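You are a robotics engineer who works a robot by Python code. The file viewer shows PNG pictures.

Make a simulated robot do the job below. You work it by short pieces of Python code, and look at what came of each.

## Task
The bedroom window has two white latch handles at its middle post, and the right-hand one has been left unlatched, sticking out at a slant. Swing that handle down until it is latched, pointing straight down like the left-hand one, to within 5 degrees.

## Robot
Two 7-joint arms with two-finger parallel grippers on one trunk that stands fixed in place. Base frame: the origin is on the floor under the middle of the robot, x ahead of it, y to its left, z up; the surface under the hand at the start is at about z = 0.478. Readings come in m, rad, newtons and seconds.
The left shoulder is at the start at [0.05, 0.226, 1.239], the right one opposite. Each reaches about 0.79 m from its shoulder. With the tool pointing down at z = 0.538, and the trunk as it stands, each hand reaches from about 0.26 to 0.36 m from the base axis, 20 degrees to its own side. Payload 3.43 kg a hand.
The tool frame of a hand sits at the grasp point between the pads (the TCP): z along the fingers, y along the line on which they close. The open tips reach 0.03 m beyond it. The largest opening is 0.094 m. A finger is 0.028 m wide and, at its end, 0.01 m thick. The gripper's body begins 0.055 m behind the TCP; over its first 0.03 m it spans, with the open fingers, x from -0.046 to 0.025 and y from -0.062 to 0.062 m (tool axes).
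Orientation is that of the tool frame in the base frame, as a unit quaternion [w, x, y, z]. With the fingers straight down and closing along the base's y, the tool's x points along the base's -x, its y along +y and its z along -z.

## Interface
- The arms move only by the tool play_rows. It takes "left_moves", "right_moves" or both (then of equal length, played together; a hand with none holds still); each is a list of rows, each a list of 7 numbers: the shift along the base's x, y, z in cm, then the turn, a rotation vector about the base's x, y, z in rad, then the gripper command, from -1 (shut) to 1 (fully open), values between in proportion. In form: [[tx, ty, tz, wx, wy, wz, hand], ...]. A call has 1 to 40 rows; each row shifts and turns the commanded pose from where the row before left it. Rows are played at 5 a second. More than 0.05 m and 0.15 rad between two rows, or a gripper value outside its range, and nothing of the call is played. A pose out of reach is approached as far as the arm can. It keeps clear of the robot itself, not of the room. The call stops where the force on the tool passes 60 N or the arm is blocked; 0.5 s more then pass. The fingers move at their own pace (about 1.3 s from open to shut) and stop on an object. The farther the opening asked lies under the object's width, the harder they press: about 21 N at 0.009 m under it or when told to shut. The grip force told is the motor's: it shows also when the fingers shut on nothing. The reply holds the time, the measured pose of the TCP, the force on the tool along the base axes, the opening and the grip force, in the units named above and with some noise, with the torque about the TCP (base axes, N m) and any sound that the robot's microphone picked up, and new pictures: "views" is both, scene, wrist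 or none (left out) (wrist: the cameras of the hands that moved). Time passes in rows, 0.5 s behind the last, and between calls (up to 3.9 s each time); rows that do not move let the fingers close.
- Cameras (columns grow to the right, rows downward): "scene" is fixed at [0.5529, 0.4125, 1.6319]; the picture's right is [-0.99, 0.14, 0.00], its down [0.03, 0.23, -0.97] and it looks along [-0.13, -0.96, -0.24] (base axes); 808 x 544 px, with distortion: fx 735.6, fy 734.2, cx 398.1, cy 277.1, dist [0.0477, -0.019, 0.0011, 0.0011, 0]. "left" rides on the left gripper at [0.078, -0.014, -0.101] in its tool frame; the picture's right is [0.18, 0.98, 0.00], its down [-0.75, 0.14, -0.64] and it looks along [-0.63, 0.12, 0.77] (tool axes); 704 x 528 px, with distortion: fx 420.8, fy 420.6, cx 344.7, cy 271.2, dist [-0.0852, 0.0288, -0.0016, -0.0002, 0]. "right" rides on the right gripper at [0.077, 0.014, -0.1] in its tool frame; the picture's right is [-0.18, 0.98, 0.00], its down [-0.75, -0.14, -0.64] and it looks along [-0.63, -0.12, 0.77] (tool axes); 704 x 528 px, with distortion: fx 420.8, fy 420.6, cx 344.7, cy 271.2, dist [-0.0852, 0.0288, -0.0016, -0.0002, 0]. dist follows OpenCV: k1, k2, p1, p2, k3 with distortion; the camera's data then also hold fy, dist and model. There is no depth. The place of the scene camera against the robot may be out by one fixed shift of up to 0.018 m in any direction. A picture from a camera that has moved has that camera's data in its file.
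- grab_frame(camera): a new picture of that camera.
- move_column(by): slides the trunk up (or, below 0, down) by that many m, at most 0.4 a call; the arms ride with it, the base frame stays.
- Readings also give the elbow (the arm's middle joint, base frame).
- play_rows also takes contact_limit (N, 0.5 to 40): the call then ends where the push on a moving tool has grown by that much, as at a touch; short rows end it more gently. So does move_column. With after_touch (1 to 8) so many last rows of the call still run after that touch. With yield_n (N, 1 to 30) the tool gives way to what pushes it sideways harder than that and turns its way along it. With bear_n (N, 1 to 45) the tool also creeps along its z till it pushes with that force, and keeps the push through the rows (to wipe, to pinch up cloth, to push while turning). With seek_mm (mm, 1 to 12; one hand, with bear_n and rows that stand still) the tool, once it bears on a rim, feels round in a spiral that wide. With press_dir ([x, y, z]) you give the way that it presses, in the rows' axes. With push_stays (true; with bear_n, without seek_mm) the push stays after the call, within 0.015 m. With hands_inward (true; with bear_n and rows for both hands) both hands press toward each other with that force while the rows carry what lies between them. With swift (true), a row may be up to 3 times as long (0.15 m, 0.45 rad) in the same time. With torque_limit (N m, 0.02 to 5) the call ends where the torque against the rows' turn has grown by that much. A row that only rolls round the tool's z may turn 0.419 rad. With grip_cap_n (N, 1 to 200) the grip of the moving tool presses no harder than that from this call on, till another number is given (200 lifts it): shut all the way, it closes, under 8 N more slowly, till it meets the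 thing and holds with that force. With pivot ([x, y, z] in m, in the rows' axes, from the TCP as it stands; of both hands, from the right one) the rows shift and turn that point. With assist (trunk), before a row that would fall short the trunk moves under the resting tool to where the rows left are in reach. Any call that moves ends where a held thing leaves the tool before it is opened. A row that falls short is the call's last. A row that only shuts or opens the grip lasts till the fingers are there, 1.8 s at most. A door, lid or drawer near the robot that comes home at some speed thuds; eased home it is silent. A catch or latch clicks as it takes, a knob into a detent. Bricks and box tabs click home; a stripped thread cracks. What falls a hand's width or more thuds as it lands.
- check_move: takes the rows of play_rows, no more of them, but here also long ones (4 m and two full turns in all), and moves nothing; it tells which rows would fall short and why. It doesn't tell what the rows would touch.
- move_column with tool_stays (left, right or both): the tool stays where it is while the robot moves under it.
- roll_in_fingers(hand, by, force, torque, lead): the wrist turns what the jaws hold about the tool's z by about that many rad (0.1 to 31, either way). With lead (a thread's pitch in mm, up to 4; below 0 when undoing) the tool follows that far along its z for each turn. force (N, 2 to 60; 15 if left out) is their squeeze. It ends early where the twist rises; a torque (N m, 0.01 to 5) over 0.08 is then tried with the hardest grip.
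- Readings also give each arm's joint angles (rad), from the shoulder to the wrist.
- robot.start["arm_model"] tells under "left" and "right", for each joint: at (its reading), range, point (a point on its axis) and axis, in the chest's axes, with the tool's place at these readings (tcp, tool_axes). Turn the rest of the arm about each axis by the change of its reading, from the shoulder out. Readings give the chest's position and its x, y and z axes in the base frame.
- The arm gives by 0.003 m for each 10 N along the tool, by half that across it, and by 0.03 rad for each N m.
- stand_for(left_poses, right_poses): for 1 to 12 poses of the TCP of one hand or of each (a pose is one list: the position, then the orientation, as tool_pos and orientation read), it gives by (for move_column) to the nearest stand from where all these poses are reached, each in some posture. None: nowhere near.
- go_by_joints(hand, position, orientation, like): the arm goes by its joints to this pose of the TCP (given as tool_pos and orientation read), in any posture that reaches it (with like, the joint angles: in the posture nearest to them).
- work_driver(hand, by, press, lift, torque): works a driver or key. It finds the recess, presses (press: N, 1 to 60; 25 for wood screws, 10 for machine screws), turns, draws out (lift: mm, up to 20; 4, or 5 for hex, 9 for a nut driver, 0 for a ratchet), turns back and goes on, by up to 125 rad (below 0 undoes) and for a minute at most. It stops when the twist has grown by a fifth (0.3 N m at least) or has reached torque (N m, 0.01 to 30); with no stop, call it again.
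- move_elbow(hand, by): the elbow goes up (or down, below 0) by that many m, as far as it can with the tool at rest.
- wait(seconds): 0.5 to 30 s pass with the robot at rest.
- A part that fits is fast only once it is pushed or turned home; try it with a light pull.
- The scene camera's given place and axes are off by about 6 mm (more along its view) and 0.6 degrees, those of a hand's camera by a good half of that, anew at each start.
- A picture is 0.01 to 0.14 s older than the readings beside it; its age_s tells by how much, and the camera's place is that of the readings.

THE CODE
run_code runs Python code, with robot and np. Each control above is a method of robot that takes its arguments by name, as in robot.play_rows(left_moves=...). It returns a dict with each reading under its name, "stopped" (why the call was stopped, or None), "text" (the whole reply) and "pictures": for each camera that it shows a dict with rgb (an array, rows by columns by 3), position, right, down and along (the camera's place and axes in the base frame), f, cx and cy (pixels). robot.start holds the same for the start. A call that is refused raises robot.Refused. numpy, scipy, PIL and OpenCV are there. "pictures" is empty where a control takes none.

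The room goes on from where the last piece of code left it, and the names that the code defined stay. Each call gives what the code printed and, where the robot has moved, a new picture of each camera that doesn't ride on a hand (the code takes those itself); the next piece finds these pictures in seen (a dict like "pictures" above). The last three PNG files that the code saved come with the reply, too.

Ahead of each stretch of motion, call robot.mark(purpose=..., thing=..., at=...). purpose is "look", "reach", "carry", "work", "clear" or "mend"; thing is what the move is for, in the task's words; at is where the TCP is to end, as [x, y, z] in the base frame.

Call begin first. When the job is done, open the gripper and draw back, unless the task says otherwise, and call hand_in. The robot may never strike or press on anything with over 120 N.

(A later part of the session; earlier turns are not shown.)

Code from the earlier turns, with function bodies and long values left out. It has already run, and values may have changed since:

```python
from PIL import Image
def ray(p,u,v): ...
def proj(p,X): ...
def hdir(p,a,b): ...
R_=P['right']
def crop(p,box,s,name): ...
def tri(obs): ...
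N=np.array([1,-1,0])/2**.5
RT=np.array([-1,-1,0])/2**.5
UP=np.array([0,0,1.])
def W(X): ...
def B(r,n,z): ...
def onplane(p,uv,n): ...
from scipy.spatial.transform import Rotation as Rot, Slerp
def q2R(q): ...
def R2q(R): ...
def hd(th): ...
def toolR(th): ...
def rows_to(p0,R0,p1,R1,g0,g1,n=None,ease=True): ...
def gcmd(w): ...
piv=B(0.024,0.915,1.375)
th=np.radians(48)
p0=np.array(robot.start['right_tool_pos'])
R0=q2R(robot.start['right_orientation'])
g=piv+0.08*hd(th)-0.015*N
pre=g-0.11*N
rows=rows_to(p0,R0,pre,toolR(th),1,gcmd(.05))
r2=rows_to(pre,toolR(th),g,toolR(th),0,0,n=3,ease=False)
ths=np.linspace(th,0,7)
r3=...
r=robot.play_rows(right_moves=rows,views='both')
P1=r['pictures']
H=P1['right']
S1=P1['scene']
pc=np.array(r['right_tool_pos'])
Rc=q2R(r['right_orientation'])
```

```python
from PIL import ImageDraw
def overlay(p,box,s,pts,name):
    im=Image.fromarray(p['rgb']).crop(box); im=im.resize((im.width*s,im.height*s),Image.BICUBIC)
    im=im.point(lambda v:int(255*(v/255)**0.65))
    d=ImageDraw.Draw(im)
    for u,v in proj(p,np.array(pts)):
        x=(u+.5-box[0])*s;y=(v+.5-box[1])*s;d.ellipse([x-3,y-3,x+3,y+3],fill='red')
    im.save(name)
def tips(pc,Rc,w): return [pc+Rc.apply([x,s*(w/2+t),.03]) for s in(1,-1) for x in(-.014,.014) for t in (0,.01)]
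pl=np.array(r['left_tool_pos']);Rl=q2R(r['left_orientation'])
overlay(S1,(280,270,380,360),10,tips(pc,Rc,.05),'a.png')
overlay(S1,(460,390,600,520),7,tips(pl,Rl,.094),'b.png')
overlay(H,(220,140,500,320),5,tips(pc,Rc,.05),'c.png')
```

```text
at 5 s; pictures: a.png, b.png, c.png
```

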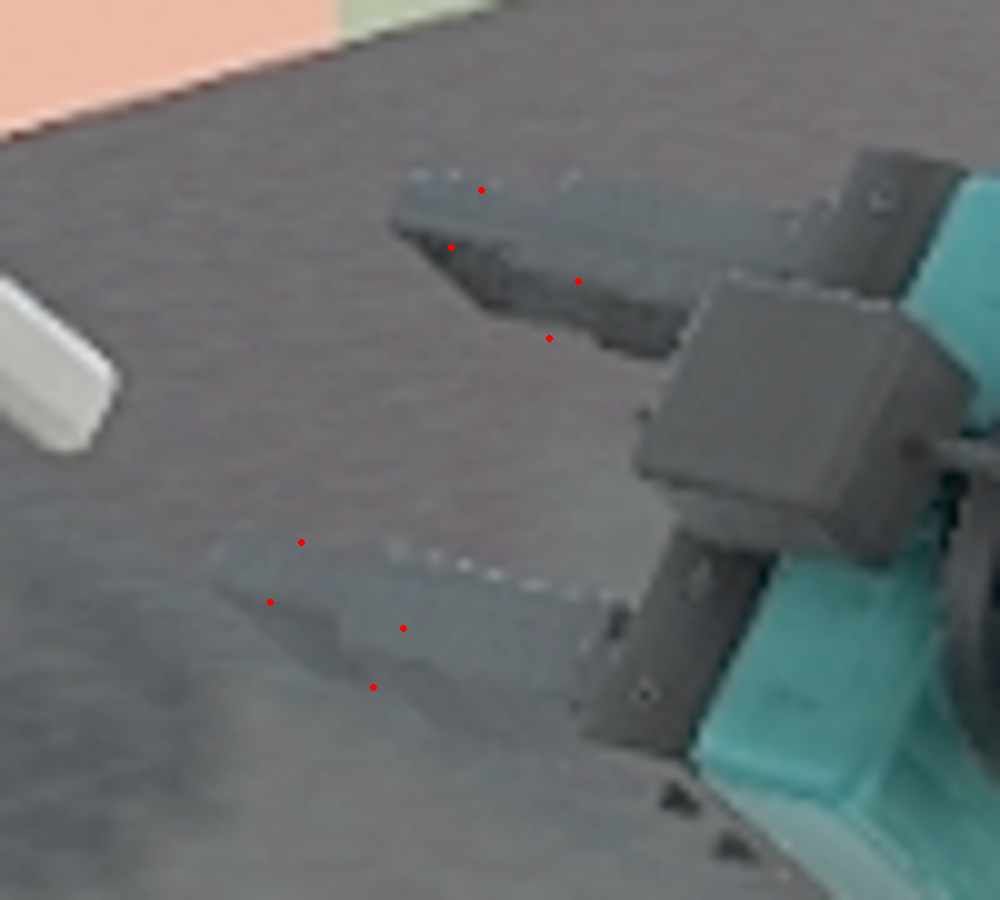

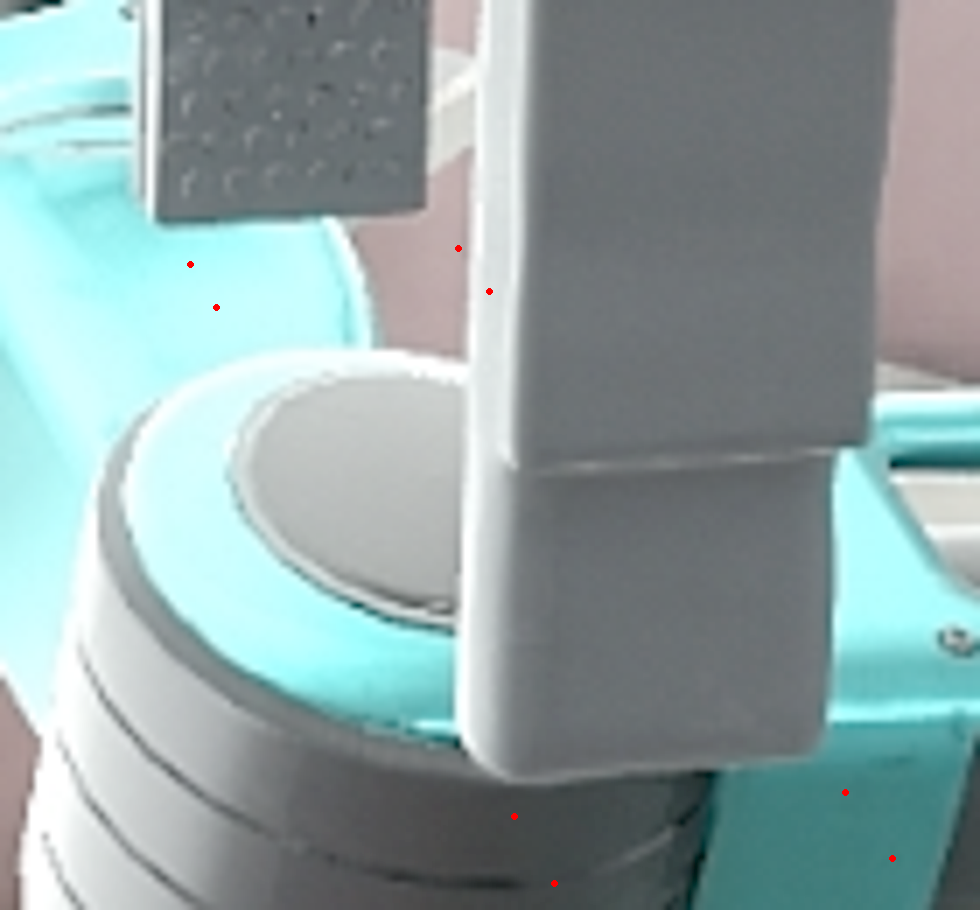

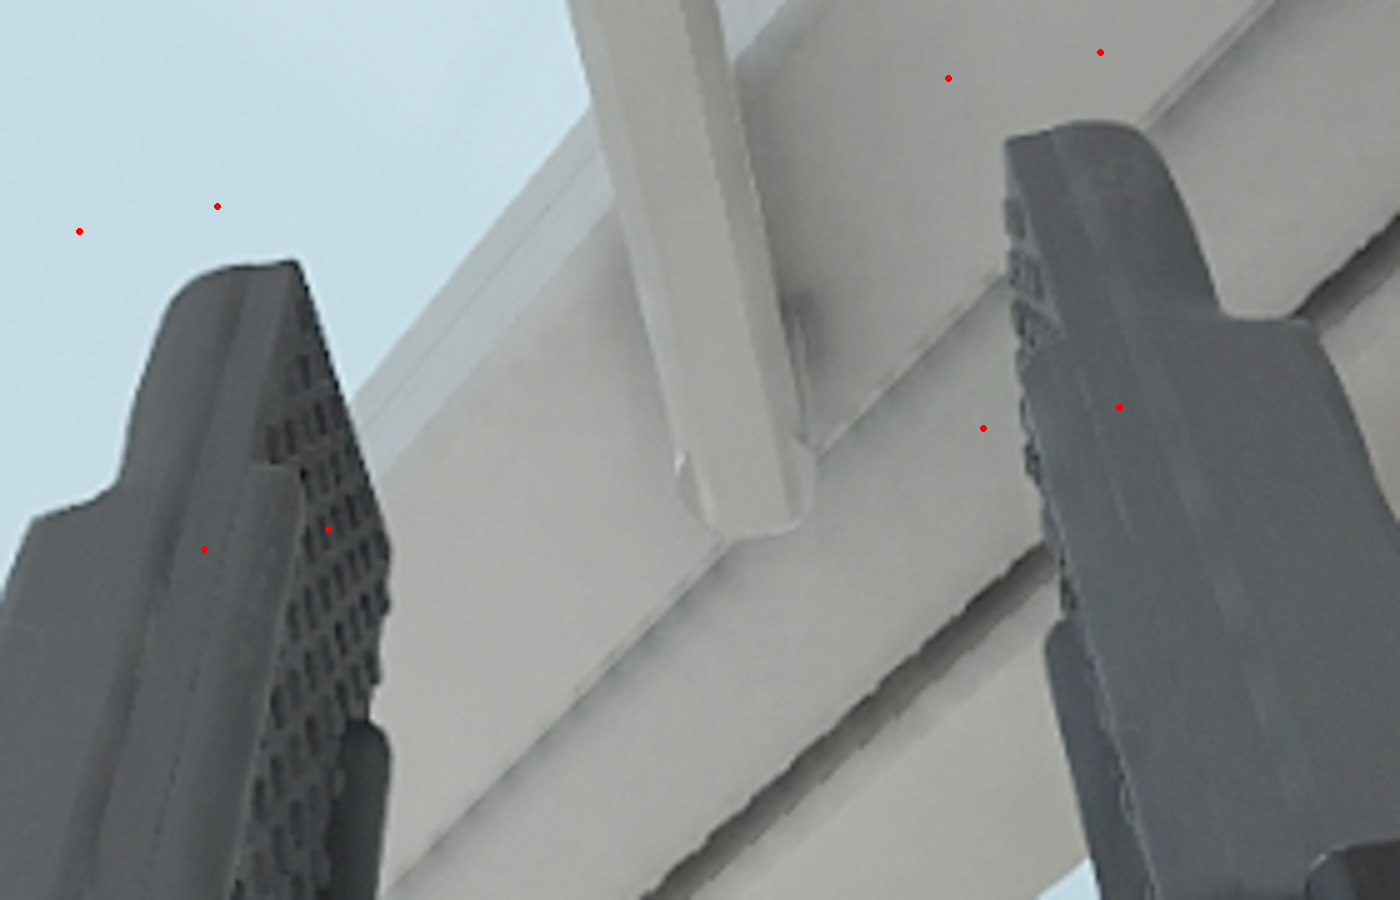

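```python
from scipy.optimize import least_squares
def corr(p,x):
    q=dict(p);A=np.stack([p['right'],p['down'],p['along']],1)
    q['position']=p['position']+A@x[:3];A2=A@Rot.from_rotvec(x[3:6]).as_matrix()
    q['right'],q['down'],q['along']=A2.T;return q
def fit(p,X,uv,st,sr,sp):
    f=lambda x:np.r_[((proj(corr(p,x),np.array(X))-np.array(uv))/sp).ravel(),x[:3]/st,x[3:]/sr]
    s=least_squares(f,np.zeros(6),x_scale=.003);print(s.x.round(4),(s.fun[:-6]*sp).round(1));return s.x
c=lambda x,y,b,s:(x/s+b[0]-.5,y/s+b[1]-.5)
T=lambda x,y:pc+Rc.apply([x,y,.03])
xh=fit(H,[T(.0135,-.025),T(-.0135,-.025),T(.0135,.025),T(-.0135,.025)],[c(*a,(220,140),5) for a in[(297,260),(392,552),(1004,140),(1025,455)]],.003,.005,2.)
TL=lambda x,y:pl+np.array([x,y,-.03])
xs=fit(S1,[T(-.0135,-.025),T(.0135,-.025),T(-.0135,.025),T(.0135,.025),TL(.0135,-.047),TL(-.0135,-.047),TL(.0135,.047)],
  [c(*a,(280,270),10) for a in[(388,226),(487,313),(205,582),(308,668)]]+[c(*a,(460,390),7) for a in[(158,222),(426,207),(460,738)]],.01,.01,1.)
Hc=corr(H,xh);Sc=corr(S1,xs);Rc0=corr(R_,xh)
def show(n,o):
    X,e=tri(o);print(n,W(X),e);return X
tipf=show('tip front',[(Sc,c(560,447,(220,255),8)),(Hc,c(203,160,(290,30),5))])
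hubf=show('hub front',[(Sc,c(225,178,(220,255),8)),(Hc,c(394,1025,(290,30),5))])
show('Ltip',[(Sc,(199,366)),(Hc,(595,196))])
for s,rr in [((181.7,499.3),(288.4,341)),((206,489),(267,331)),((232.7,506.7),(245.6,297.6)),((232.3,474),(239.6,319.4))]:
    show('sash',[(Sc,np.array(s)-.5),(Rc0,np.array(rr)-.5)])
d=W(tipf)-W(hubf);print(d,np.degrees(np.arctan2(d[0],-d[2])),np.linalg.norm(d))
for n in (.90,.905,.91):
    a=W(onplane(Hc,c(203,160,(290,30),5),n));b=W(onplane(Hc,c(394,1025,(290,30),5),n));d=a-b
    print(n,a,b,np.degrees(np.arctan2(d[0],-d[2])),np.linalg.norm(d))
for n in (.93,.935,.94,.945):
    print(n,[W(onplane(Hc,uv,n))[0] for uv in [(400,121),(310,228),(500,112),(330,283)]],[W(onplane(Sc,uv,n))[0] for uv in [(245.5,330),(222.7,330)]])
```

```text
[-0.0041 -0.0021 -0.0042  0.0007 -0.0015 -0.0005] [-1.  -0.7 -0.5  0.9 -0.2 -1.   1.1  0.7]
[0.01   0.0184 0.0194 0.0154 0.0001 0.0136] [-1.6  2.4 -1.7  2.7  1.6 -3.2  1.5 -3.2 -0.4  1.4  0.6  0.8 -0.  -1.2]
tip front [0.1135 0.9034 1.3045] [np.float64(0.0026), np.float64(0.0026)]
hub front [0.0347 0.9058 1.3725] [np.float64(0.0032), np.float64(0.0032)]
Ltip [-0.0579  0.908   1.2651] [np.float64(0.0004), np.float64(0.0004)]
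sash [-0.0816  0.9361  1.0626] [np.float64(0.0035), np.float64(0.0035)]
sash [-0.0396  0.9354  1.0606] [np.float64(0.0027), np.float64(0.0027)]
sash [0.01   0.9379 1.0069] [np.float64(0.0034), np.float64(0.0034)]
sash [0.0112 0.9355 1.0622] [np.float64(0.0035), np.float64(0.0035)]
[ 0.0788 -0.0024 -0.068 ] 49.207640520878094 0.10411147871392477
0.9 [0.1127 0.9    1.3015] [0.0361 0.9    1.3666] 49.63980615471586 0.1005264641773498
0.905 [0.1121 0.905  1.3025] [0.0337 0.905  1.3691] 49.6524386962417 0.10286943180556603
0.91 [0.1116 0.91   1.3035] [0.0314 0.91   1.3717] 49.62302314783794 0.10527715801635214
0.93 [np.float64(0.0582), np.float64(0.057), np.float64(0.0164), np.float64(0.0164)] [np.float64(0.0476), np.float64(0.0048)]
0.935 [np.float64(0.0565), np.float64(0.0554), np.float64(0.0139), np.float64(0.0139)] [np.float64(0.0519), np.float64(0.0089)]
0.94 [np.float64(0.0549), np.float64(0.0538), np.float64(0.0114), np.float64(0.0114)] [np.float64(0.0562), np.float64(0.0129)]
0.945 [np.float64(0.0533), np.float64(0.0521), np.float64(0.0089), np.float64(0.009)] [np.float64(0.0605), np.float64(0.0169)]
at 5 s; pictures: none, as the robot has not moved
```

```python
xs=fit(S1,[T(-.0135,-.025),T(.0135,-.025),T(-.0135,.034),T(.0135,.034),TL(.0135,-.047),TL(-.0135,-.047),TL(.0135,.047)],
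  [c(*a,(280,270),10) for a in[(388,226),(487,313),(205,582),(308,668)]]+[c(*a,(460,390),7) for a in[(158,222),(426,207),(460,738)]],.01,.01,1.)
Sc=corr(S1,xs)
tipf=show('tip front',[(Sc,c(560,447,(220,255),8)),(Hc,c(203,160,(290,30),5))])
hubf=show('hub front',[(Sc,c(225,178,(220,255),8)),(Hc,c(394,1025,(290,30),5))])
show('Ltip',[(Sc,(199,366)),(Hc,(595,196))])
for s,rr in [((181.7,499.3),(288.4,341)),((206,489),(267,331)),((232.7,506.7),(245.6,297.6)),((232.3,474),(239.6,319.4))]:
    show('sash',[(Sc,np.array(s)-.5),(Rc0,np.array(rr)-.5)])
d=W(tipf)-W(hubf);print(d,np.degrees(np.arctan2(d[0],-d[2])),np.linalg.norm(d))
for n in (.93,.935,.94,.945):
    print(n,[W(onplane(Hc,uv,n))[0] for uv in [(400,121),(310,228),(500,112),(330,283)]],[W(onplane(Sc,uv,n))[0] for uv in [(245.5,330),(222.7,330)]])
print('width',np.linalg.norm(onplane(Hc,c(125,178,(290,30),5),.91)-onplane(Hc,c(285,140,(290,30),5),.91)))
```

```text
[0.0083 0.0131 0.012  0.0075 0.0006 0.0108] [-0.3 -0.1 -0.4  0.1  0.3 -0.4  0.2 -0.6  0.1  1.3  0.4  0.9 -0.3 -1.4]
tip front [0.1123 0.904  1.3024] [np.float64(0.0001), np.float64(0.0001)]
hub front [0.0333 0.9068 1.3709] [np.float64(0.0009), np.float64(0.0009)]
Ltip [-0.0605  0.9098  1.263 ] [np.float64(0.0018), np.float64(0.0018)]
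sash [-0.0839  0.9407  1.056 ] [np.float64(0.0017), np.float64(0.0017)]
sash [-0.0414  0.9401  1.0538] [np.float64(0.0009), np.float64(0.0009)]
sash [0.0087 0.9428 0.999 ] [np.float64(0.0014), np.float64(0.0014)]
sash [0.0099 0.9403 1.0552] [np.float64(0.0016), np.float64(0.0016)]
[ 0.079  -0.0028 -0.0685] 49.07181389430764 0.10459966539143421
0.93 [np.float64(0.0582), np.float64(0.057), np.float64(0.0164), np.float64(0.0164)] [np.float64(0.0438), np.float64(0.0008)]
0.935 [np.float64(0.0565), np.float64(0.0554), np.float64(0.0139), np.float64(0.0139)] [np.float64(0.0481), np.float64(0.0049)]
0.94 [np.float64(0.0549), np.float64(0.0538), np.float64(0.0114), np.float64(0.0114)] [np.float64(0.0524), np.float64(0.0089)]
0.945 [np.float64(0.0533), np.float64(0.0521), np.float64(0.0089), np.float64(0.009)] [np.float64(0.0567), np.float64(0.013)]
width 0.01610689655054197
at 5 s; pictures: none, as the robot has not moved
```

```python
th0=np.radians(49.5);piv=B(0.033,0.898,1.3705);RAD=0.078
g=piv+RAD*hd(th0)
robot.mark(purpose="reach",thing="right-hand window latch handle",at=[float(v) for v in g])
rows=rows_to(pre,toolR(th),g,toolR(th0),gcmd(.05),gcmd(.04),n=7)
r=robot.play_rows(right_moves=rows,views='both')
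print(r['text'])
P2=r['pictures'];H2=corr(P2['right'],xh)
overlay(H2,(0,0,704,528),2,[tipf,hubf,(tipf+hubf)/2],'a.png')
crop(P2['scene'],(180,230,380,390),6,'b.png')
```

```text
t: 6.6
left_tool_pos: [0.4105, -0.0005, 1.4345]
left_orientation: [-0.001, 0.0, 1.0, 0.0]
left_force: [0.2, -0.4, -0.7]
left_wrist_torque: [0.02, 0.01, 0.0]
left_grip_width: 0.094
left_finger_force: 0.1
left_joint angles: [2.552, -0.082, -2.005, 0.735, -0.552, 1.998, -2.32]
left_elbow: [0.2252, 0.1834, 1.4867]
right_tool_pos: [0.5702, -0.6985, 1.3194]
right_orientation: [0.481, -0.026, 0.705, -0.521]
right_force: [0.9, -0.4, -0.1]
right_wrist_torque: [0.0, -0.01, 0.01]
right_grip_width: 0.0399
right_finger_force: 0.1
right_joint angles: [1.607, 0.148, 1.347, 1.18, 2.852, 0.574, 1.11]
right_elbow: [0.3487, -0.2908, 1.2574]
right joints allow a turn about the tool's z of: [2.269, -4.712]
trunk travel left (down, up): [-0.267, 0.0]
chest position: [0.0004, 0.0, 1.2409]
chest axes: [[1.0, 0.0, 0.0], [0.0, 1.0, -0.0001], [0.0, 0.0001, 1.0]]
at 7 s; pictures: scene, a.png, b.png
```

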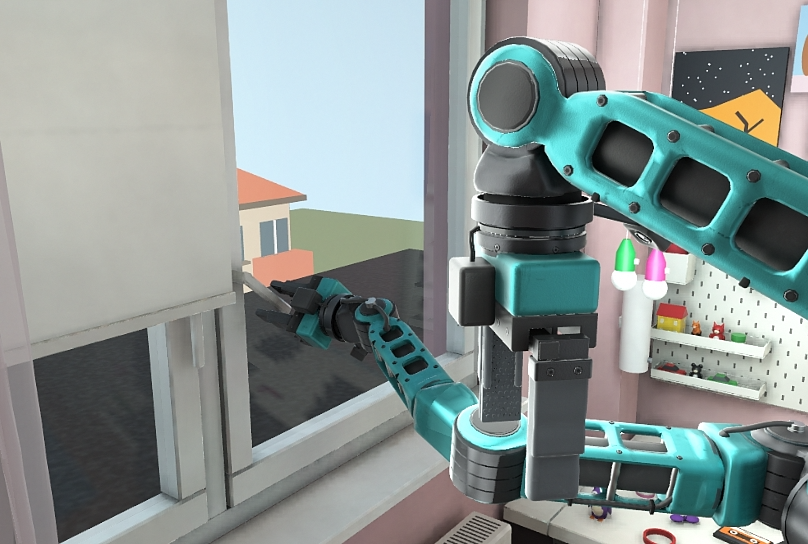

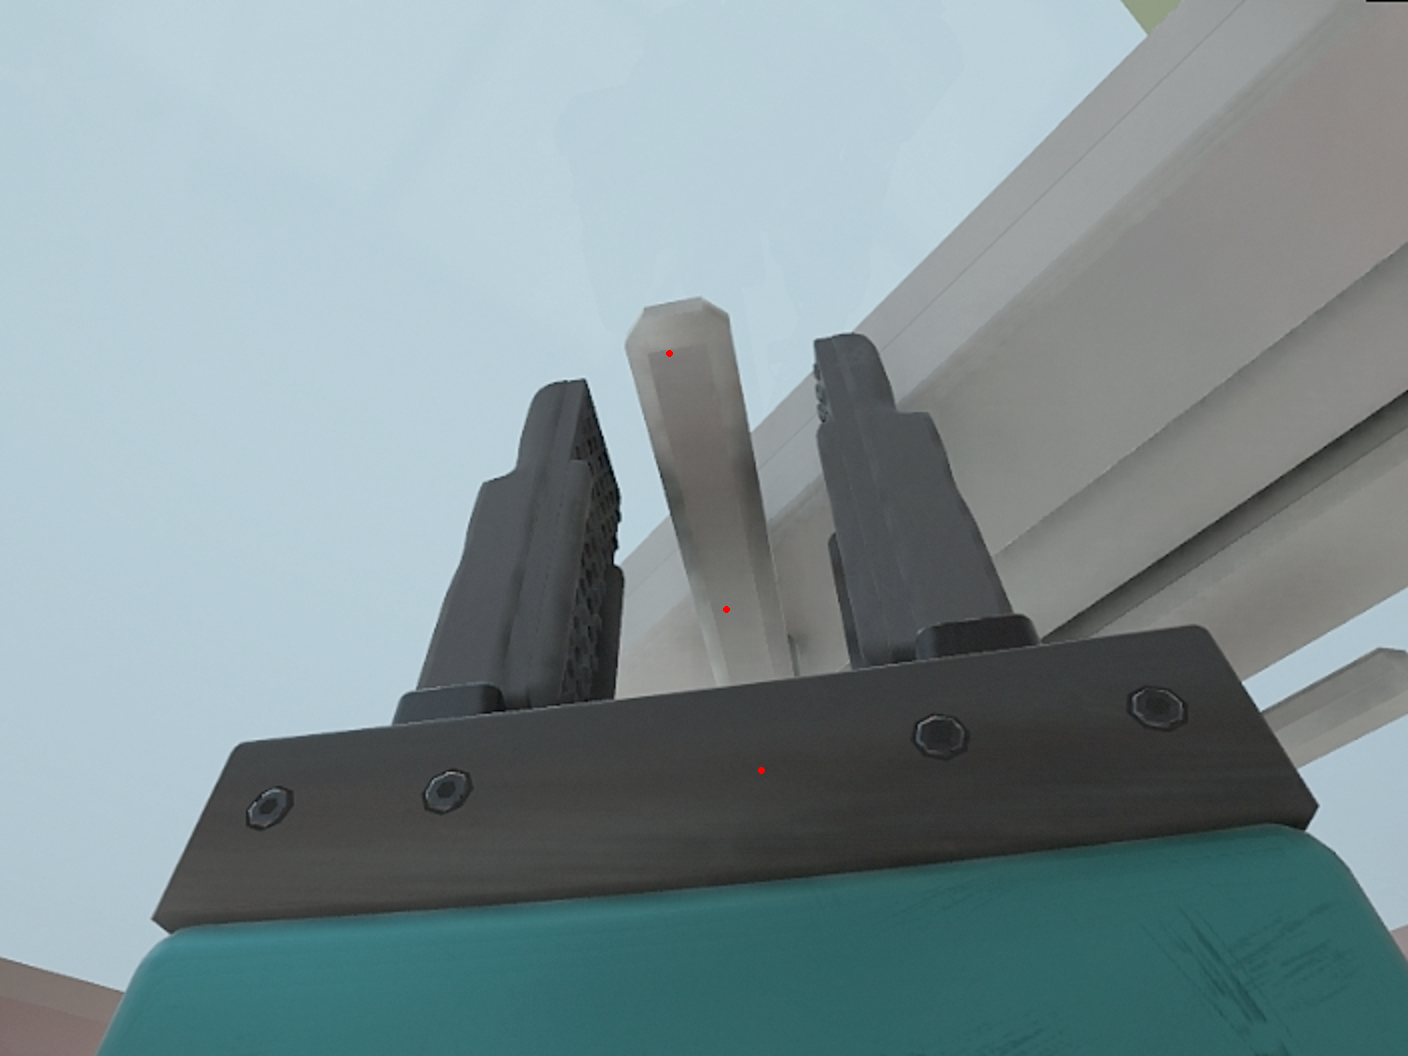

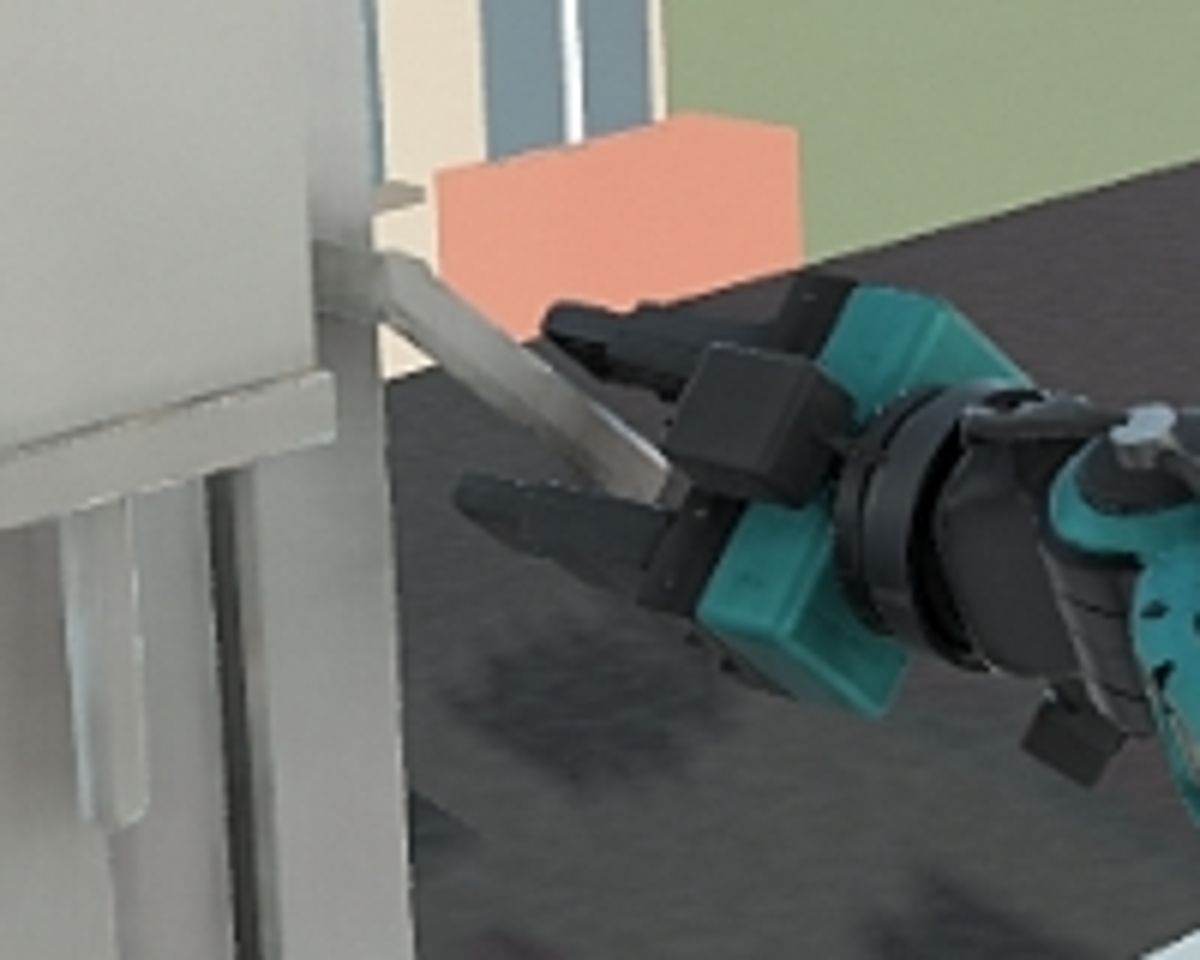

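```python
def brief(r): print(r['stopped'],W(np.array(r['right_tool_pos'])),'F',W(np.array(r['right_force'])),'T',W(np.array(r['right_wrist_torque'])),r['right_grip_width'],r['right_finger_force'])
r=robot.play_rows(right_moves=[[0,0,0,0,0,0,-1]]);brief(r)
if 0.010<r['right_grip_width']<0.022 and np.linalg.norm(r['right_force'])<15:
    end=piv+RAD*hd(0)
    robot.mark(purpose="work",thing="right-hand window latch handle",at=[float(v) for v in end])
    ths=np.linspace(th0,0,16);rows=[]
    for a,b in zip(ths[:-1],ths[1:]):
        rows+=rows_to(piv+RAD*hd(a),toolR(a),piv+RAD*hd(b),toolR(b),-1,-1,n=1)
    r=robot.play_rows(right_moves=rows,contact_limit=25,views='both');print(r['text']);brief(r)
    P3=r['pictures'];H3=corr(P3['right'],xh)
    overlay(H3,(0,0,704,528),2,[B(.033,.905,1.3705-l) for l in(.104,.08,.05)],'a.png')
    crop(P3['scene'],(160,240,360,400),6,'b.png')
```

```text
None [0.0907 0.8971 1.3196] F [ 0.0707  0.3536 -0.4   ] T [ 0.0919 -0.0495  0.05  ] 0.0157 20.7
t: 11.0
left_tool_pos: [0.4107, -0.0007, 1.4344]
left_orientation: [-0.001, 0.0, 1.0, 0.0]
left_force: [0.9, -0.2, -0.5]
left_wrist_torque: [0.0, 0.01, -0.01]
left_grip_width: 0.094
left_finger_force: 0.0
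left_joint angles: [2.55, -0.089, -2.005, 0.716, -0.552, 2.011, -2.325]
left_elbow: [0.2259, 0.1812, 1.4847]
right_tool_pos: [0.6122, -0.6564, 1.2921]
right_orientation: [0.651, 0.267, 0.656, -0.273]
right_force: [0.5, 0.2, 0.7]
right_wrist_torque: [-0.02, 0.33, -0.02]
right_grip_width: 0.0157
right_finger_force: 21.5
right_joint angles: [1.613, 0.042, 1.445, 1.154, 2.859, 0.433, 1.881]
right_elbow: [0.3542, -0.2575, 1.2533]
right joints allow a turn about the tool's z of: [1.047, -6.283]
trunk travel left (down, up): [-0.267, 0.0]
chest position: [-0.0002, 0.0002, 1.2405]
chest axes: [[1.0, 0.0, -0.0002], [0.0, 1.0, 0.0], [0.0002, 0.0, 1.0]]
None [0.0313 0.897  1.2921] F [-0.495   0.2121  0.7   ] T [-0.2192 -0.2475 -0.02  ] 0.0157 21.5
at 11 s; pictures: scene, a.png, b.png
```

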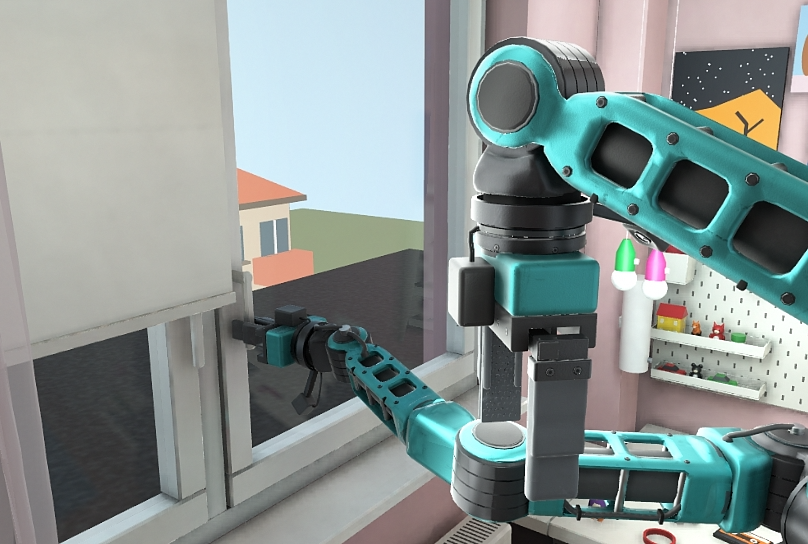

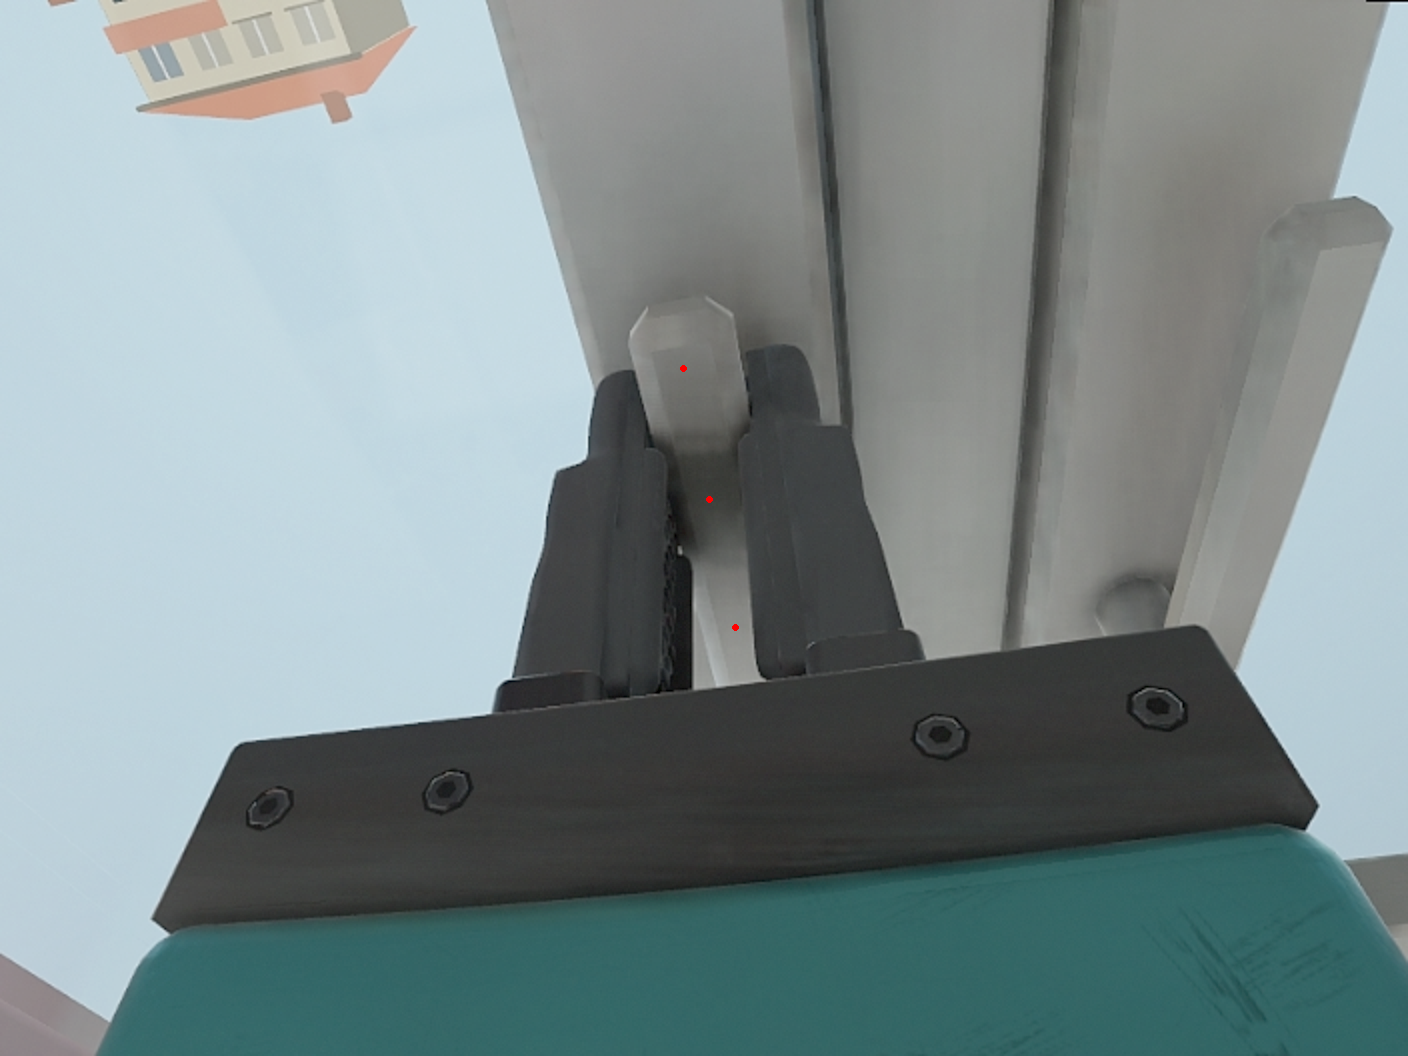

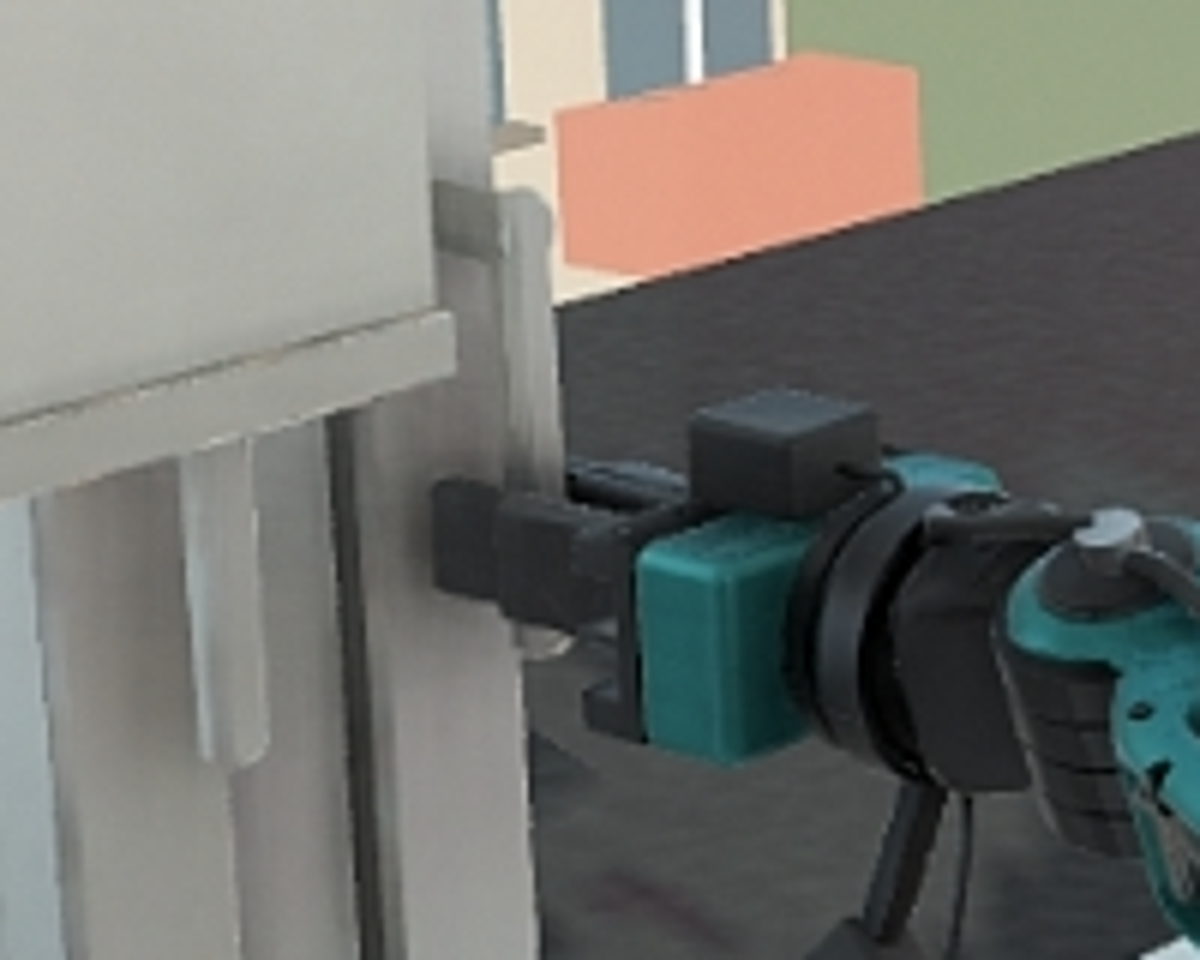

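```python
c2=lambda x,y:c(x,y,(0,0),2)
def ang(p,a,b,n):
    A=W(onplane(p,a,n));Bb=W(onplane(p,b,n));d=A-Bb;return A,Bb,round(float(np.degrees(np.arctan2(d[0],-d[2]))),2)
print('right handle edge',ang(H3,c2(652,355),c2(729,682),.905))
print('left handle edge',ang(H3,c2(1319,250),c2(1211,622),.905))
print('stile',ang(H3,c2(487,0),c2(594,388),.941))
print('tip centre',W(onplane(H3,c2(681,350),.905)))
print('scene',ang(Sc,c(562,490,(160,240),6),c(551,230,(160,240),6),.907))
x=q2R(r['right_orientation']).apply([1,0,0]);print('tool',np.degrees(np.arctan2(x@RT,-x[2])))
```

```text
right handle edge (array([0.037 , 0.905 , 1.2636]), array([0.0364, 0.905 , 1.3353]), 0.48)
left handle edge (array([-0.0555,  0.905 ,  1.263 ]), array([-0.0562,  0.905 ,  1.3355]), 0.55)
stile (array([0.0544, 0.941 , 1.2193]), array([0.0546, 0.941 , 1.2864]), -0.17)
tip centre [0.0328 0.905  1.2636]
scene (array([0.0398, 0.907 , 1.3022]), array([0.041 , 0.907 , 1.3685]), -1.04)
tool 0.6043924812680957
at 11 s; pictures: none, as the robot has not moved
```

```python
out=end-0.16*N
robot.mark(purpose="clear",thing="right-hand window latch handle",at=[float(v) for v in out])
rows=[[0,0,0,0,0,0,gcmd(.045)]]+rows_to(end,toolR(0),out,toolR(0),gcmd(.045),1,n=8)
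r=robot.play_rows(right_moves=rows,views='both');print(r['text']);brief(r)
P4=r['pictures'];H4=corr(P4['right'],xh)
overlay(H4,(0,0,704,528),2,[B(.0325,.905,1.3695-l) for l in(.105,.05,0)],'a.png')
crop(P4['scene'],(160,240,360,400),6,'b.png')
```

```text
t: 13.6
left_tool_pos: [0.4106, -0.0007, 1.4344]
left_orientation: [-0.001, 0.0, 1.0, 0.0]
left_force: [0.7, -0.2, 0.8]
left_wrist_torque: [0.02, 0.01, -0.02]
left_grip_width: 0.094
left_finger_force: 0.1
left_joint angles: [2.55, -0.087, -2.005, 0.721, -0.552, 2.007, -2.323]
left_elbow: [0.2271, 0.1814, 1.4824]
right_tool_pos: [0.4979, -0.5426, 1.2936]
right_orientation: [0.654, 0.27, 0.654, -0.268]
right_force: [-0.8, -0.1, -0.5]
right_wrist_torque: [0.01, 0.0, 0.02]
right_grip_width: 0.0938
right_finger_force: 0.0
right_joint angles: [1.237, -0.302, 1.035, 1.955, 2.812, 0.874, 2.265]
right_elbow: [0.3308, -0.1508, 1.1522]
right joints allow a turn about the tool's z of: [1.047, -6.283]
trunk travel left (down, up): [-0.267, 0.0]
chest position: [-0.0001, 0.0008, 1.2389]
chest axes: [[1.0, 0.0, 0.0], [0.0, 1.0, 0.0], [0.0, 0.0, 1.0]]
None [0.0316 0.7357 1.2936] F [ 0.6364 -0.495  -0.5   ] T [-0.0071  0.0071  0.02  ] 0.0938 0.0
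at 14 s; pictures: scene, a.png, b.png
```

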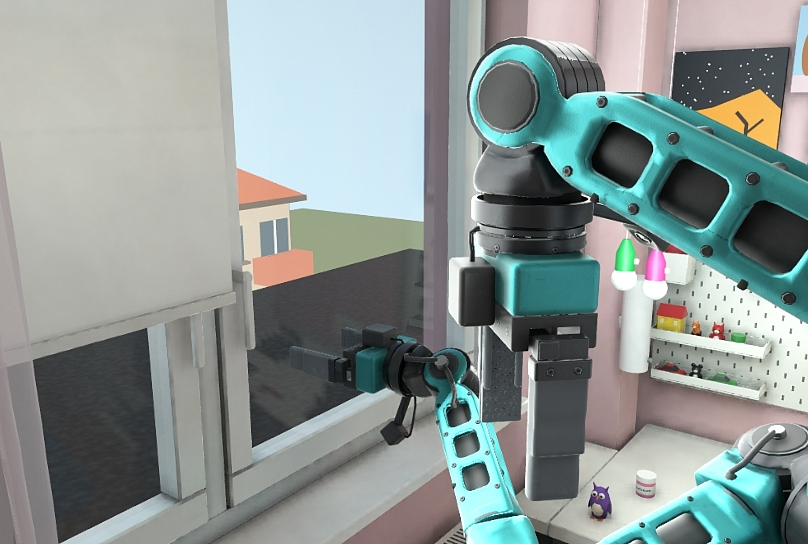

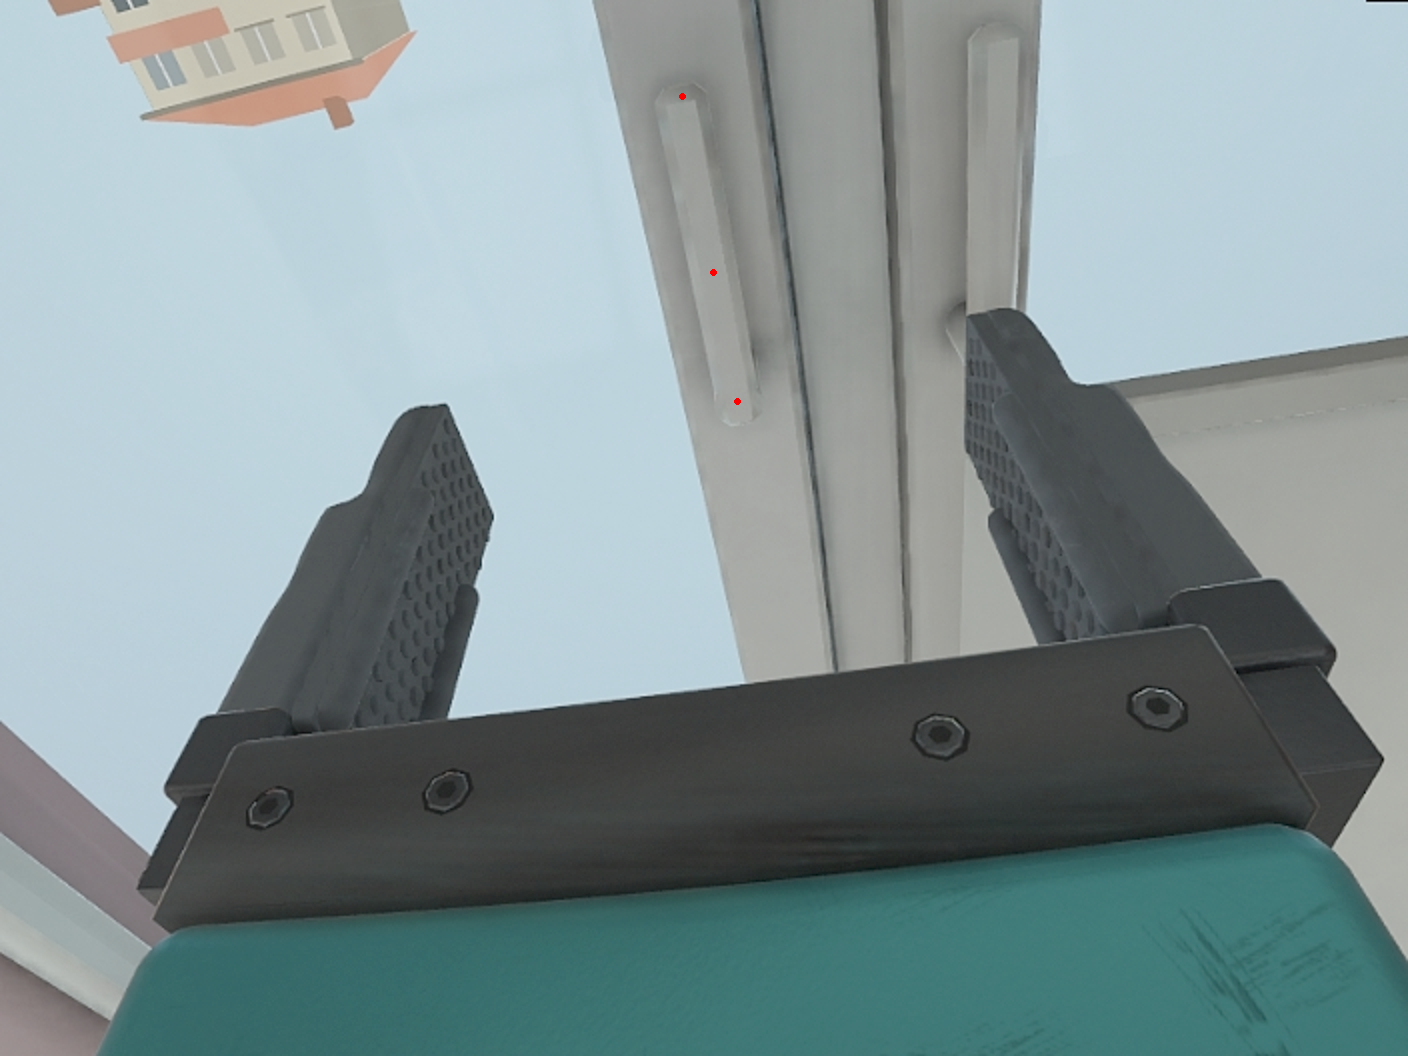

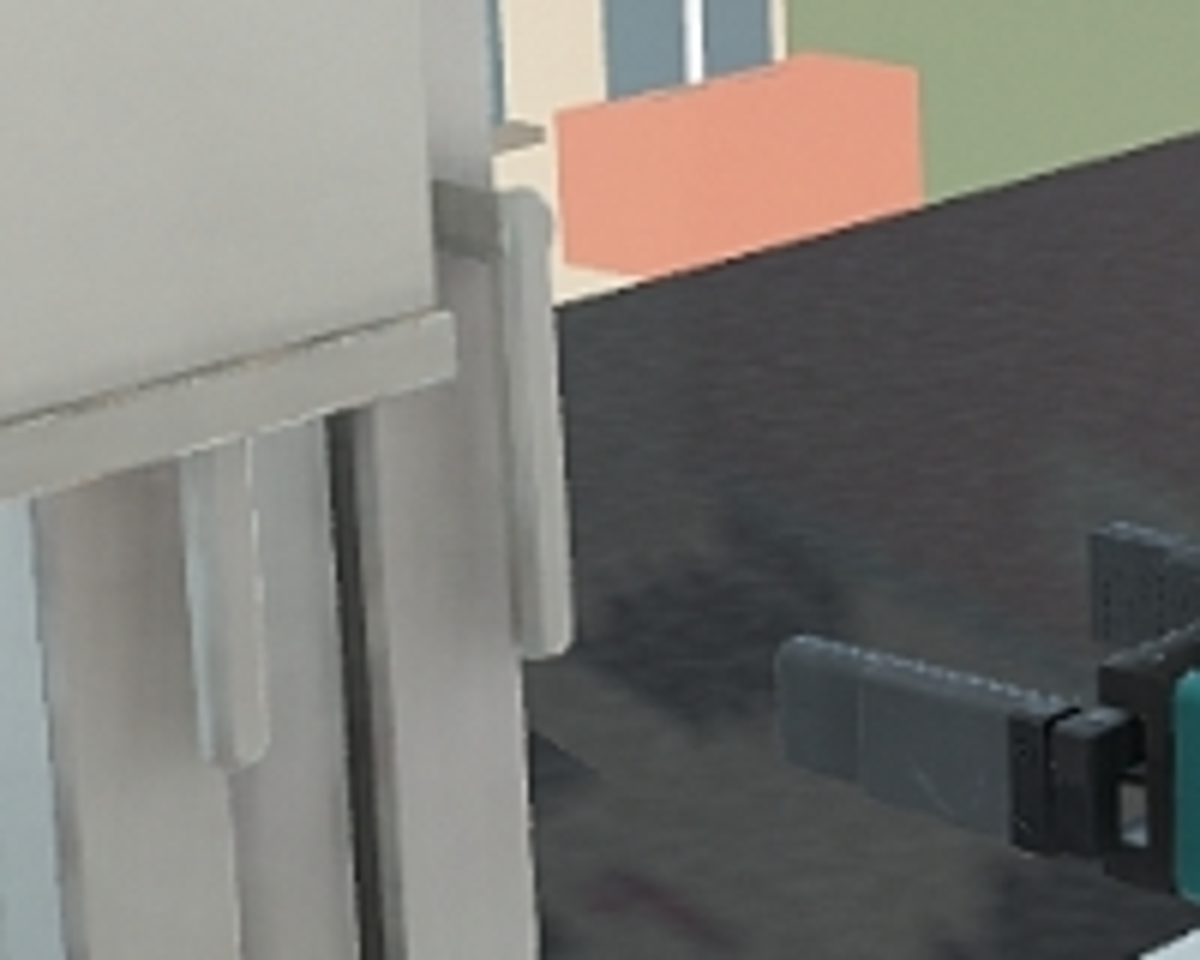

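Request:
hand_in()

```text
Handed in.
```

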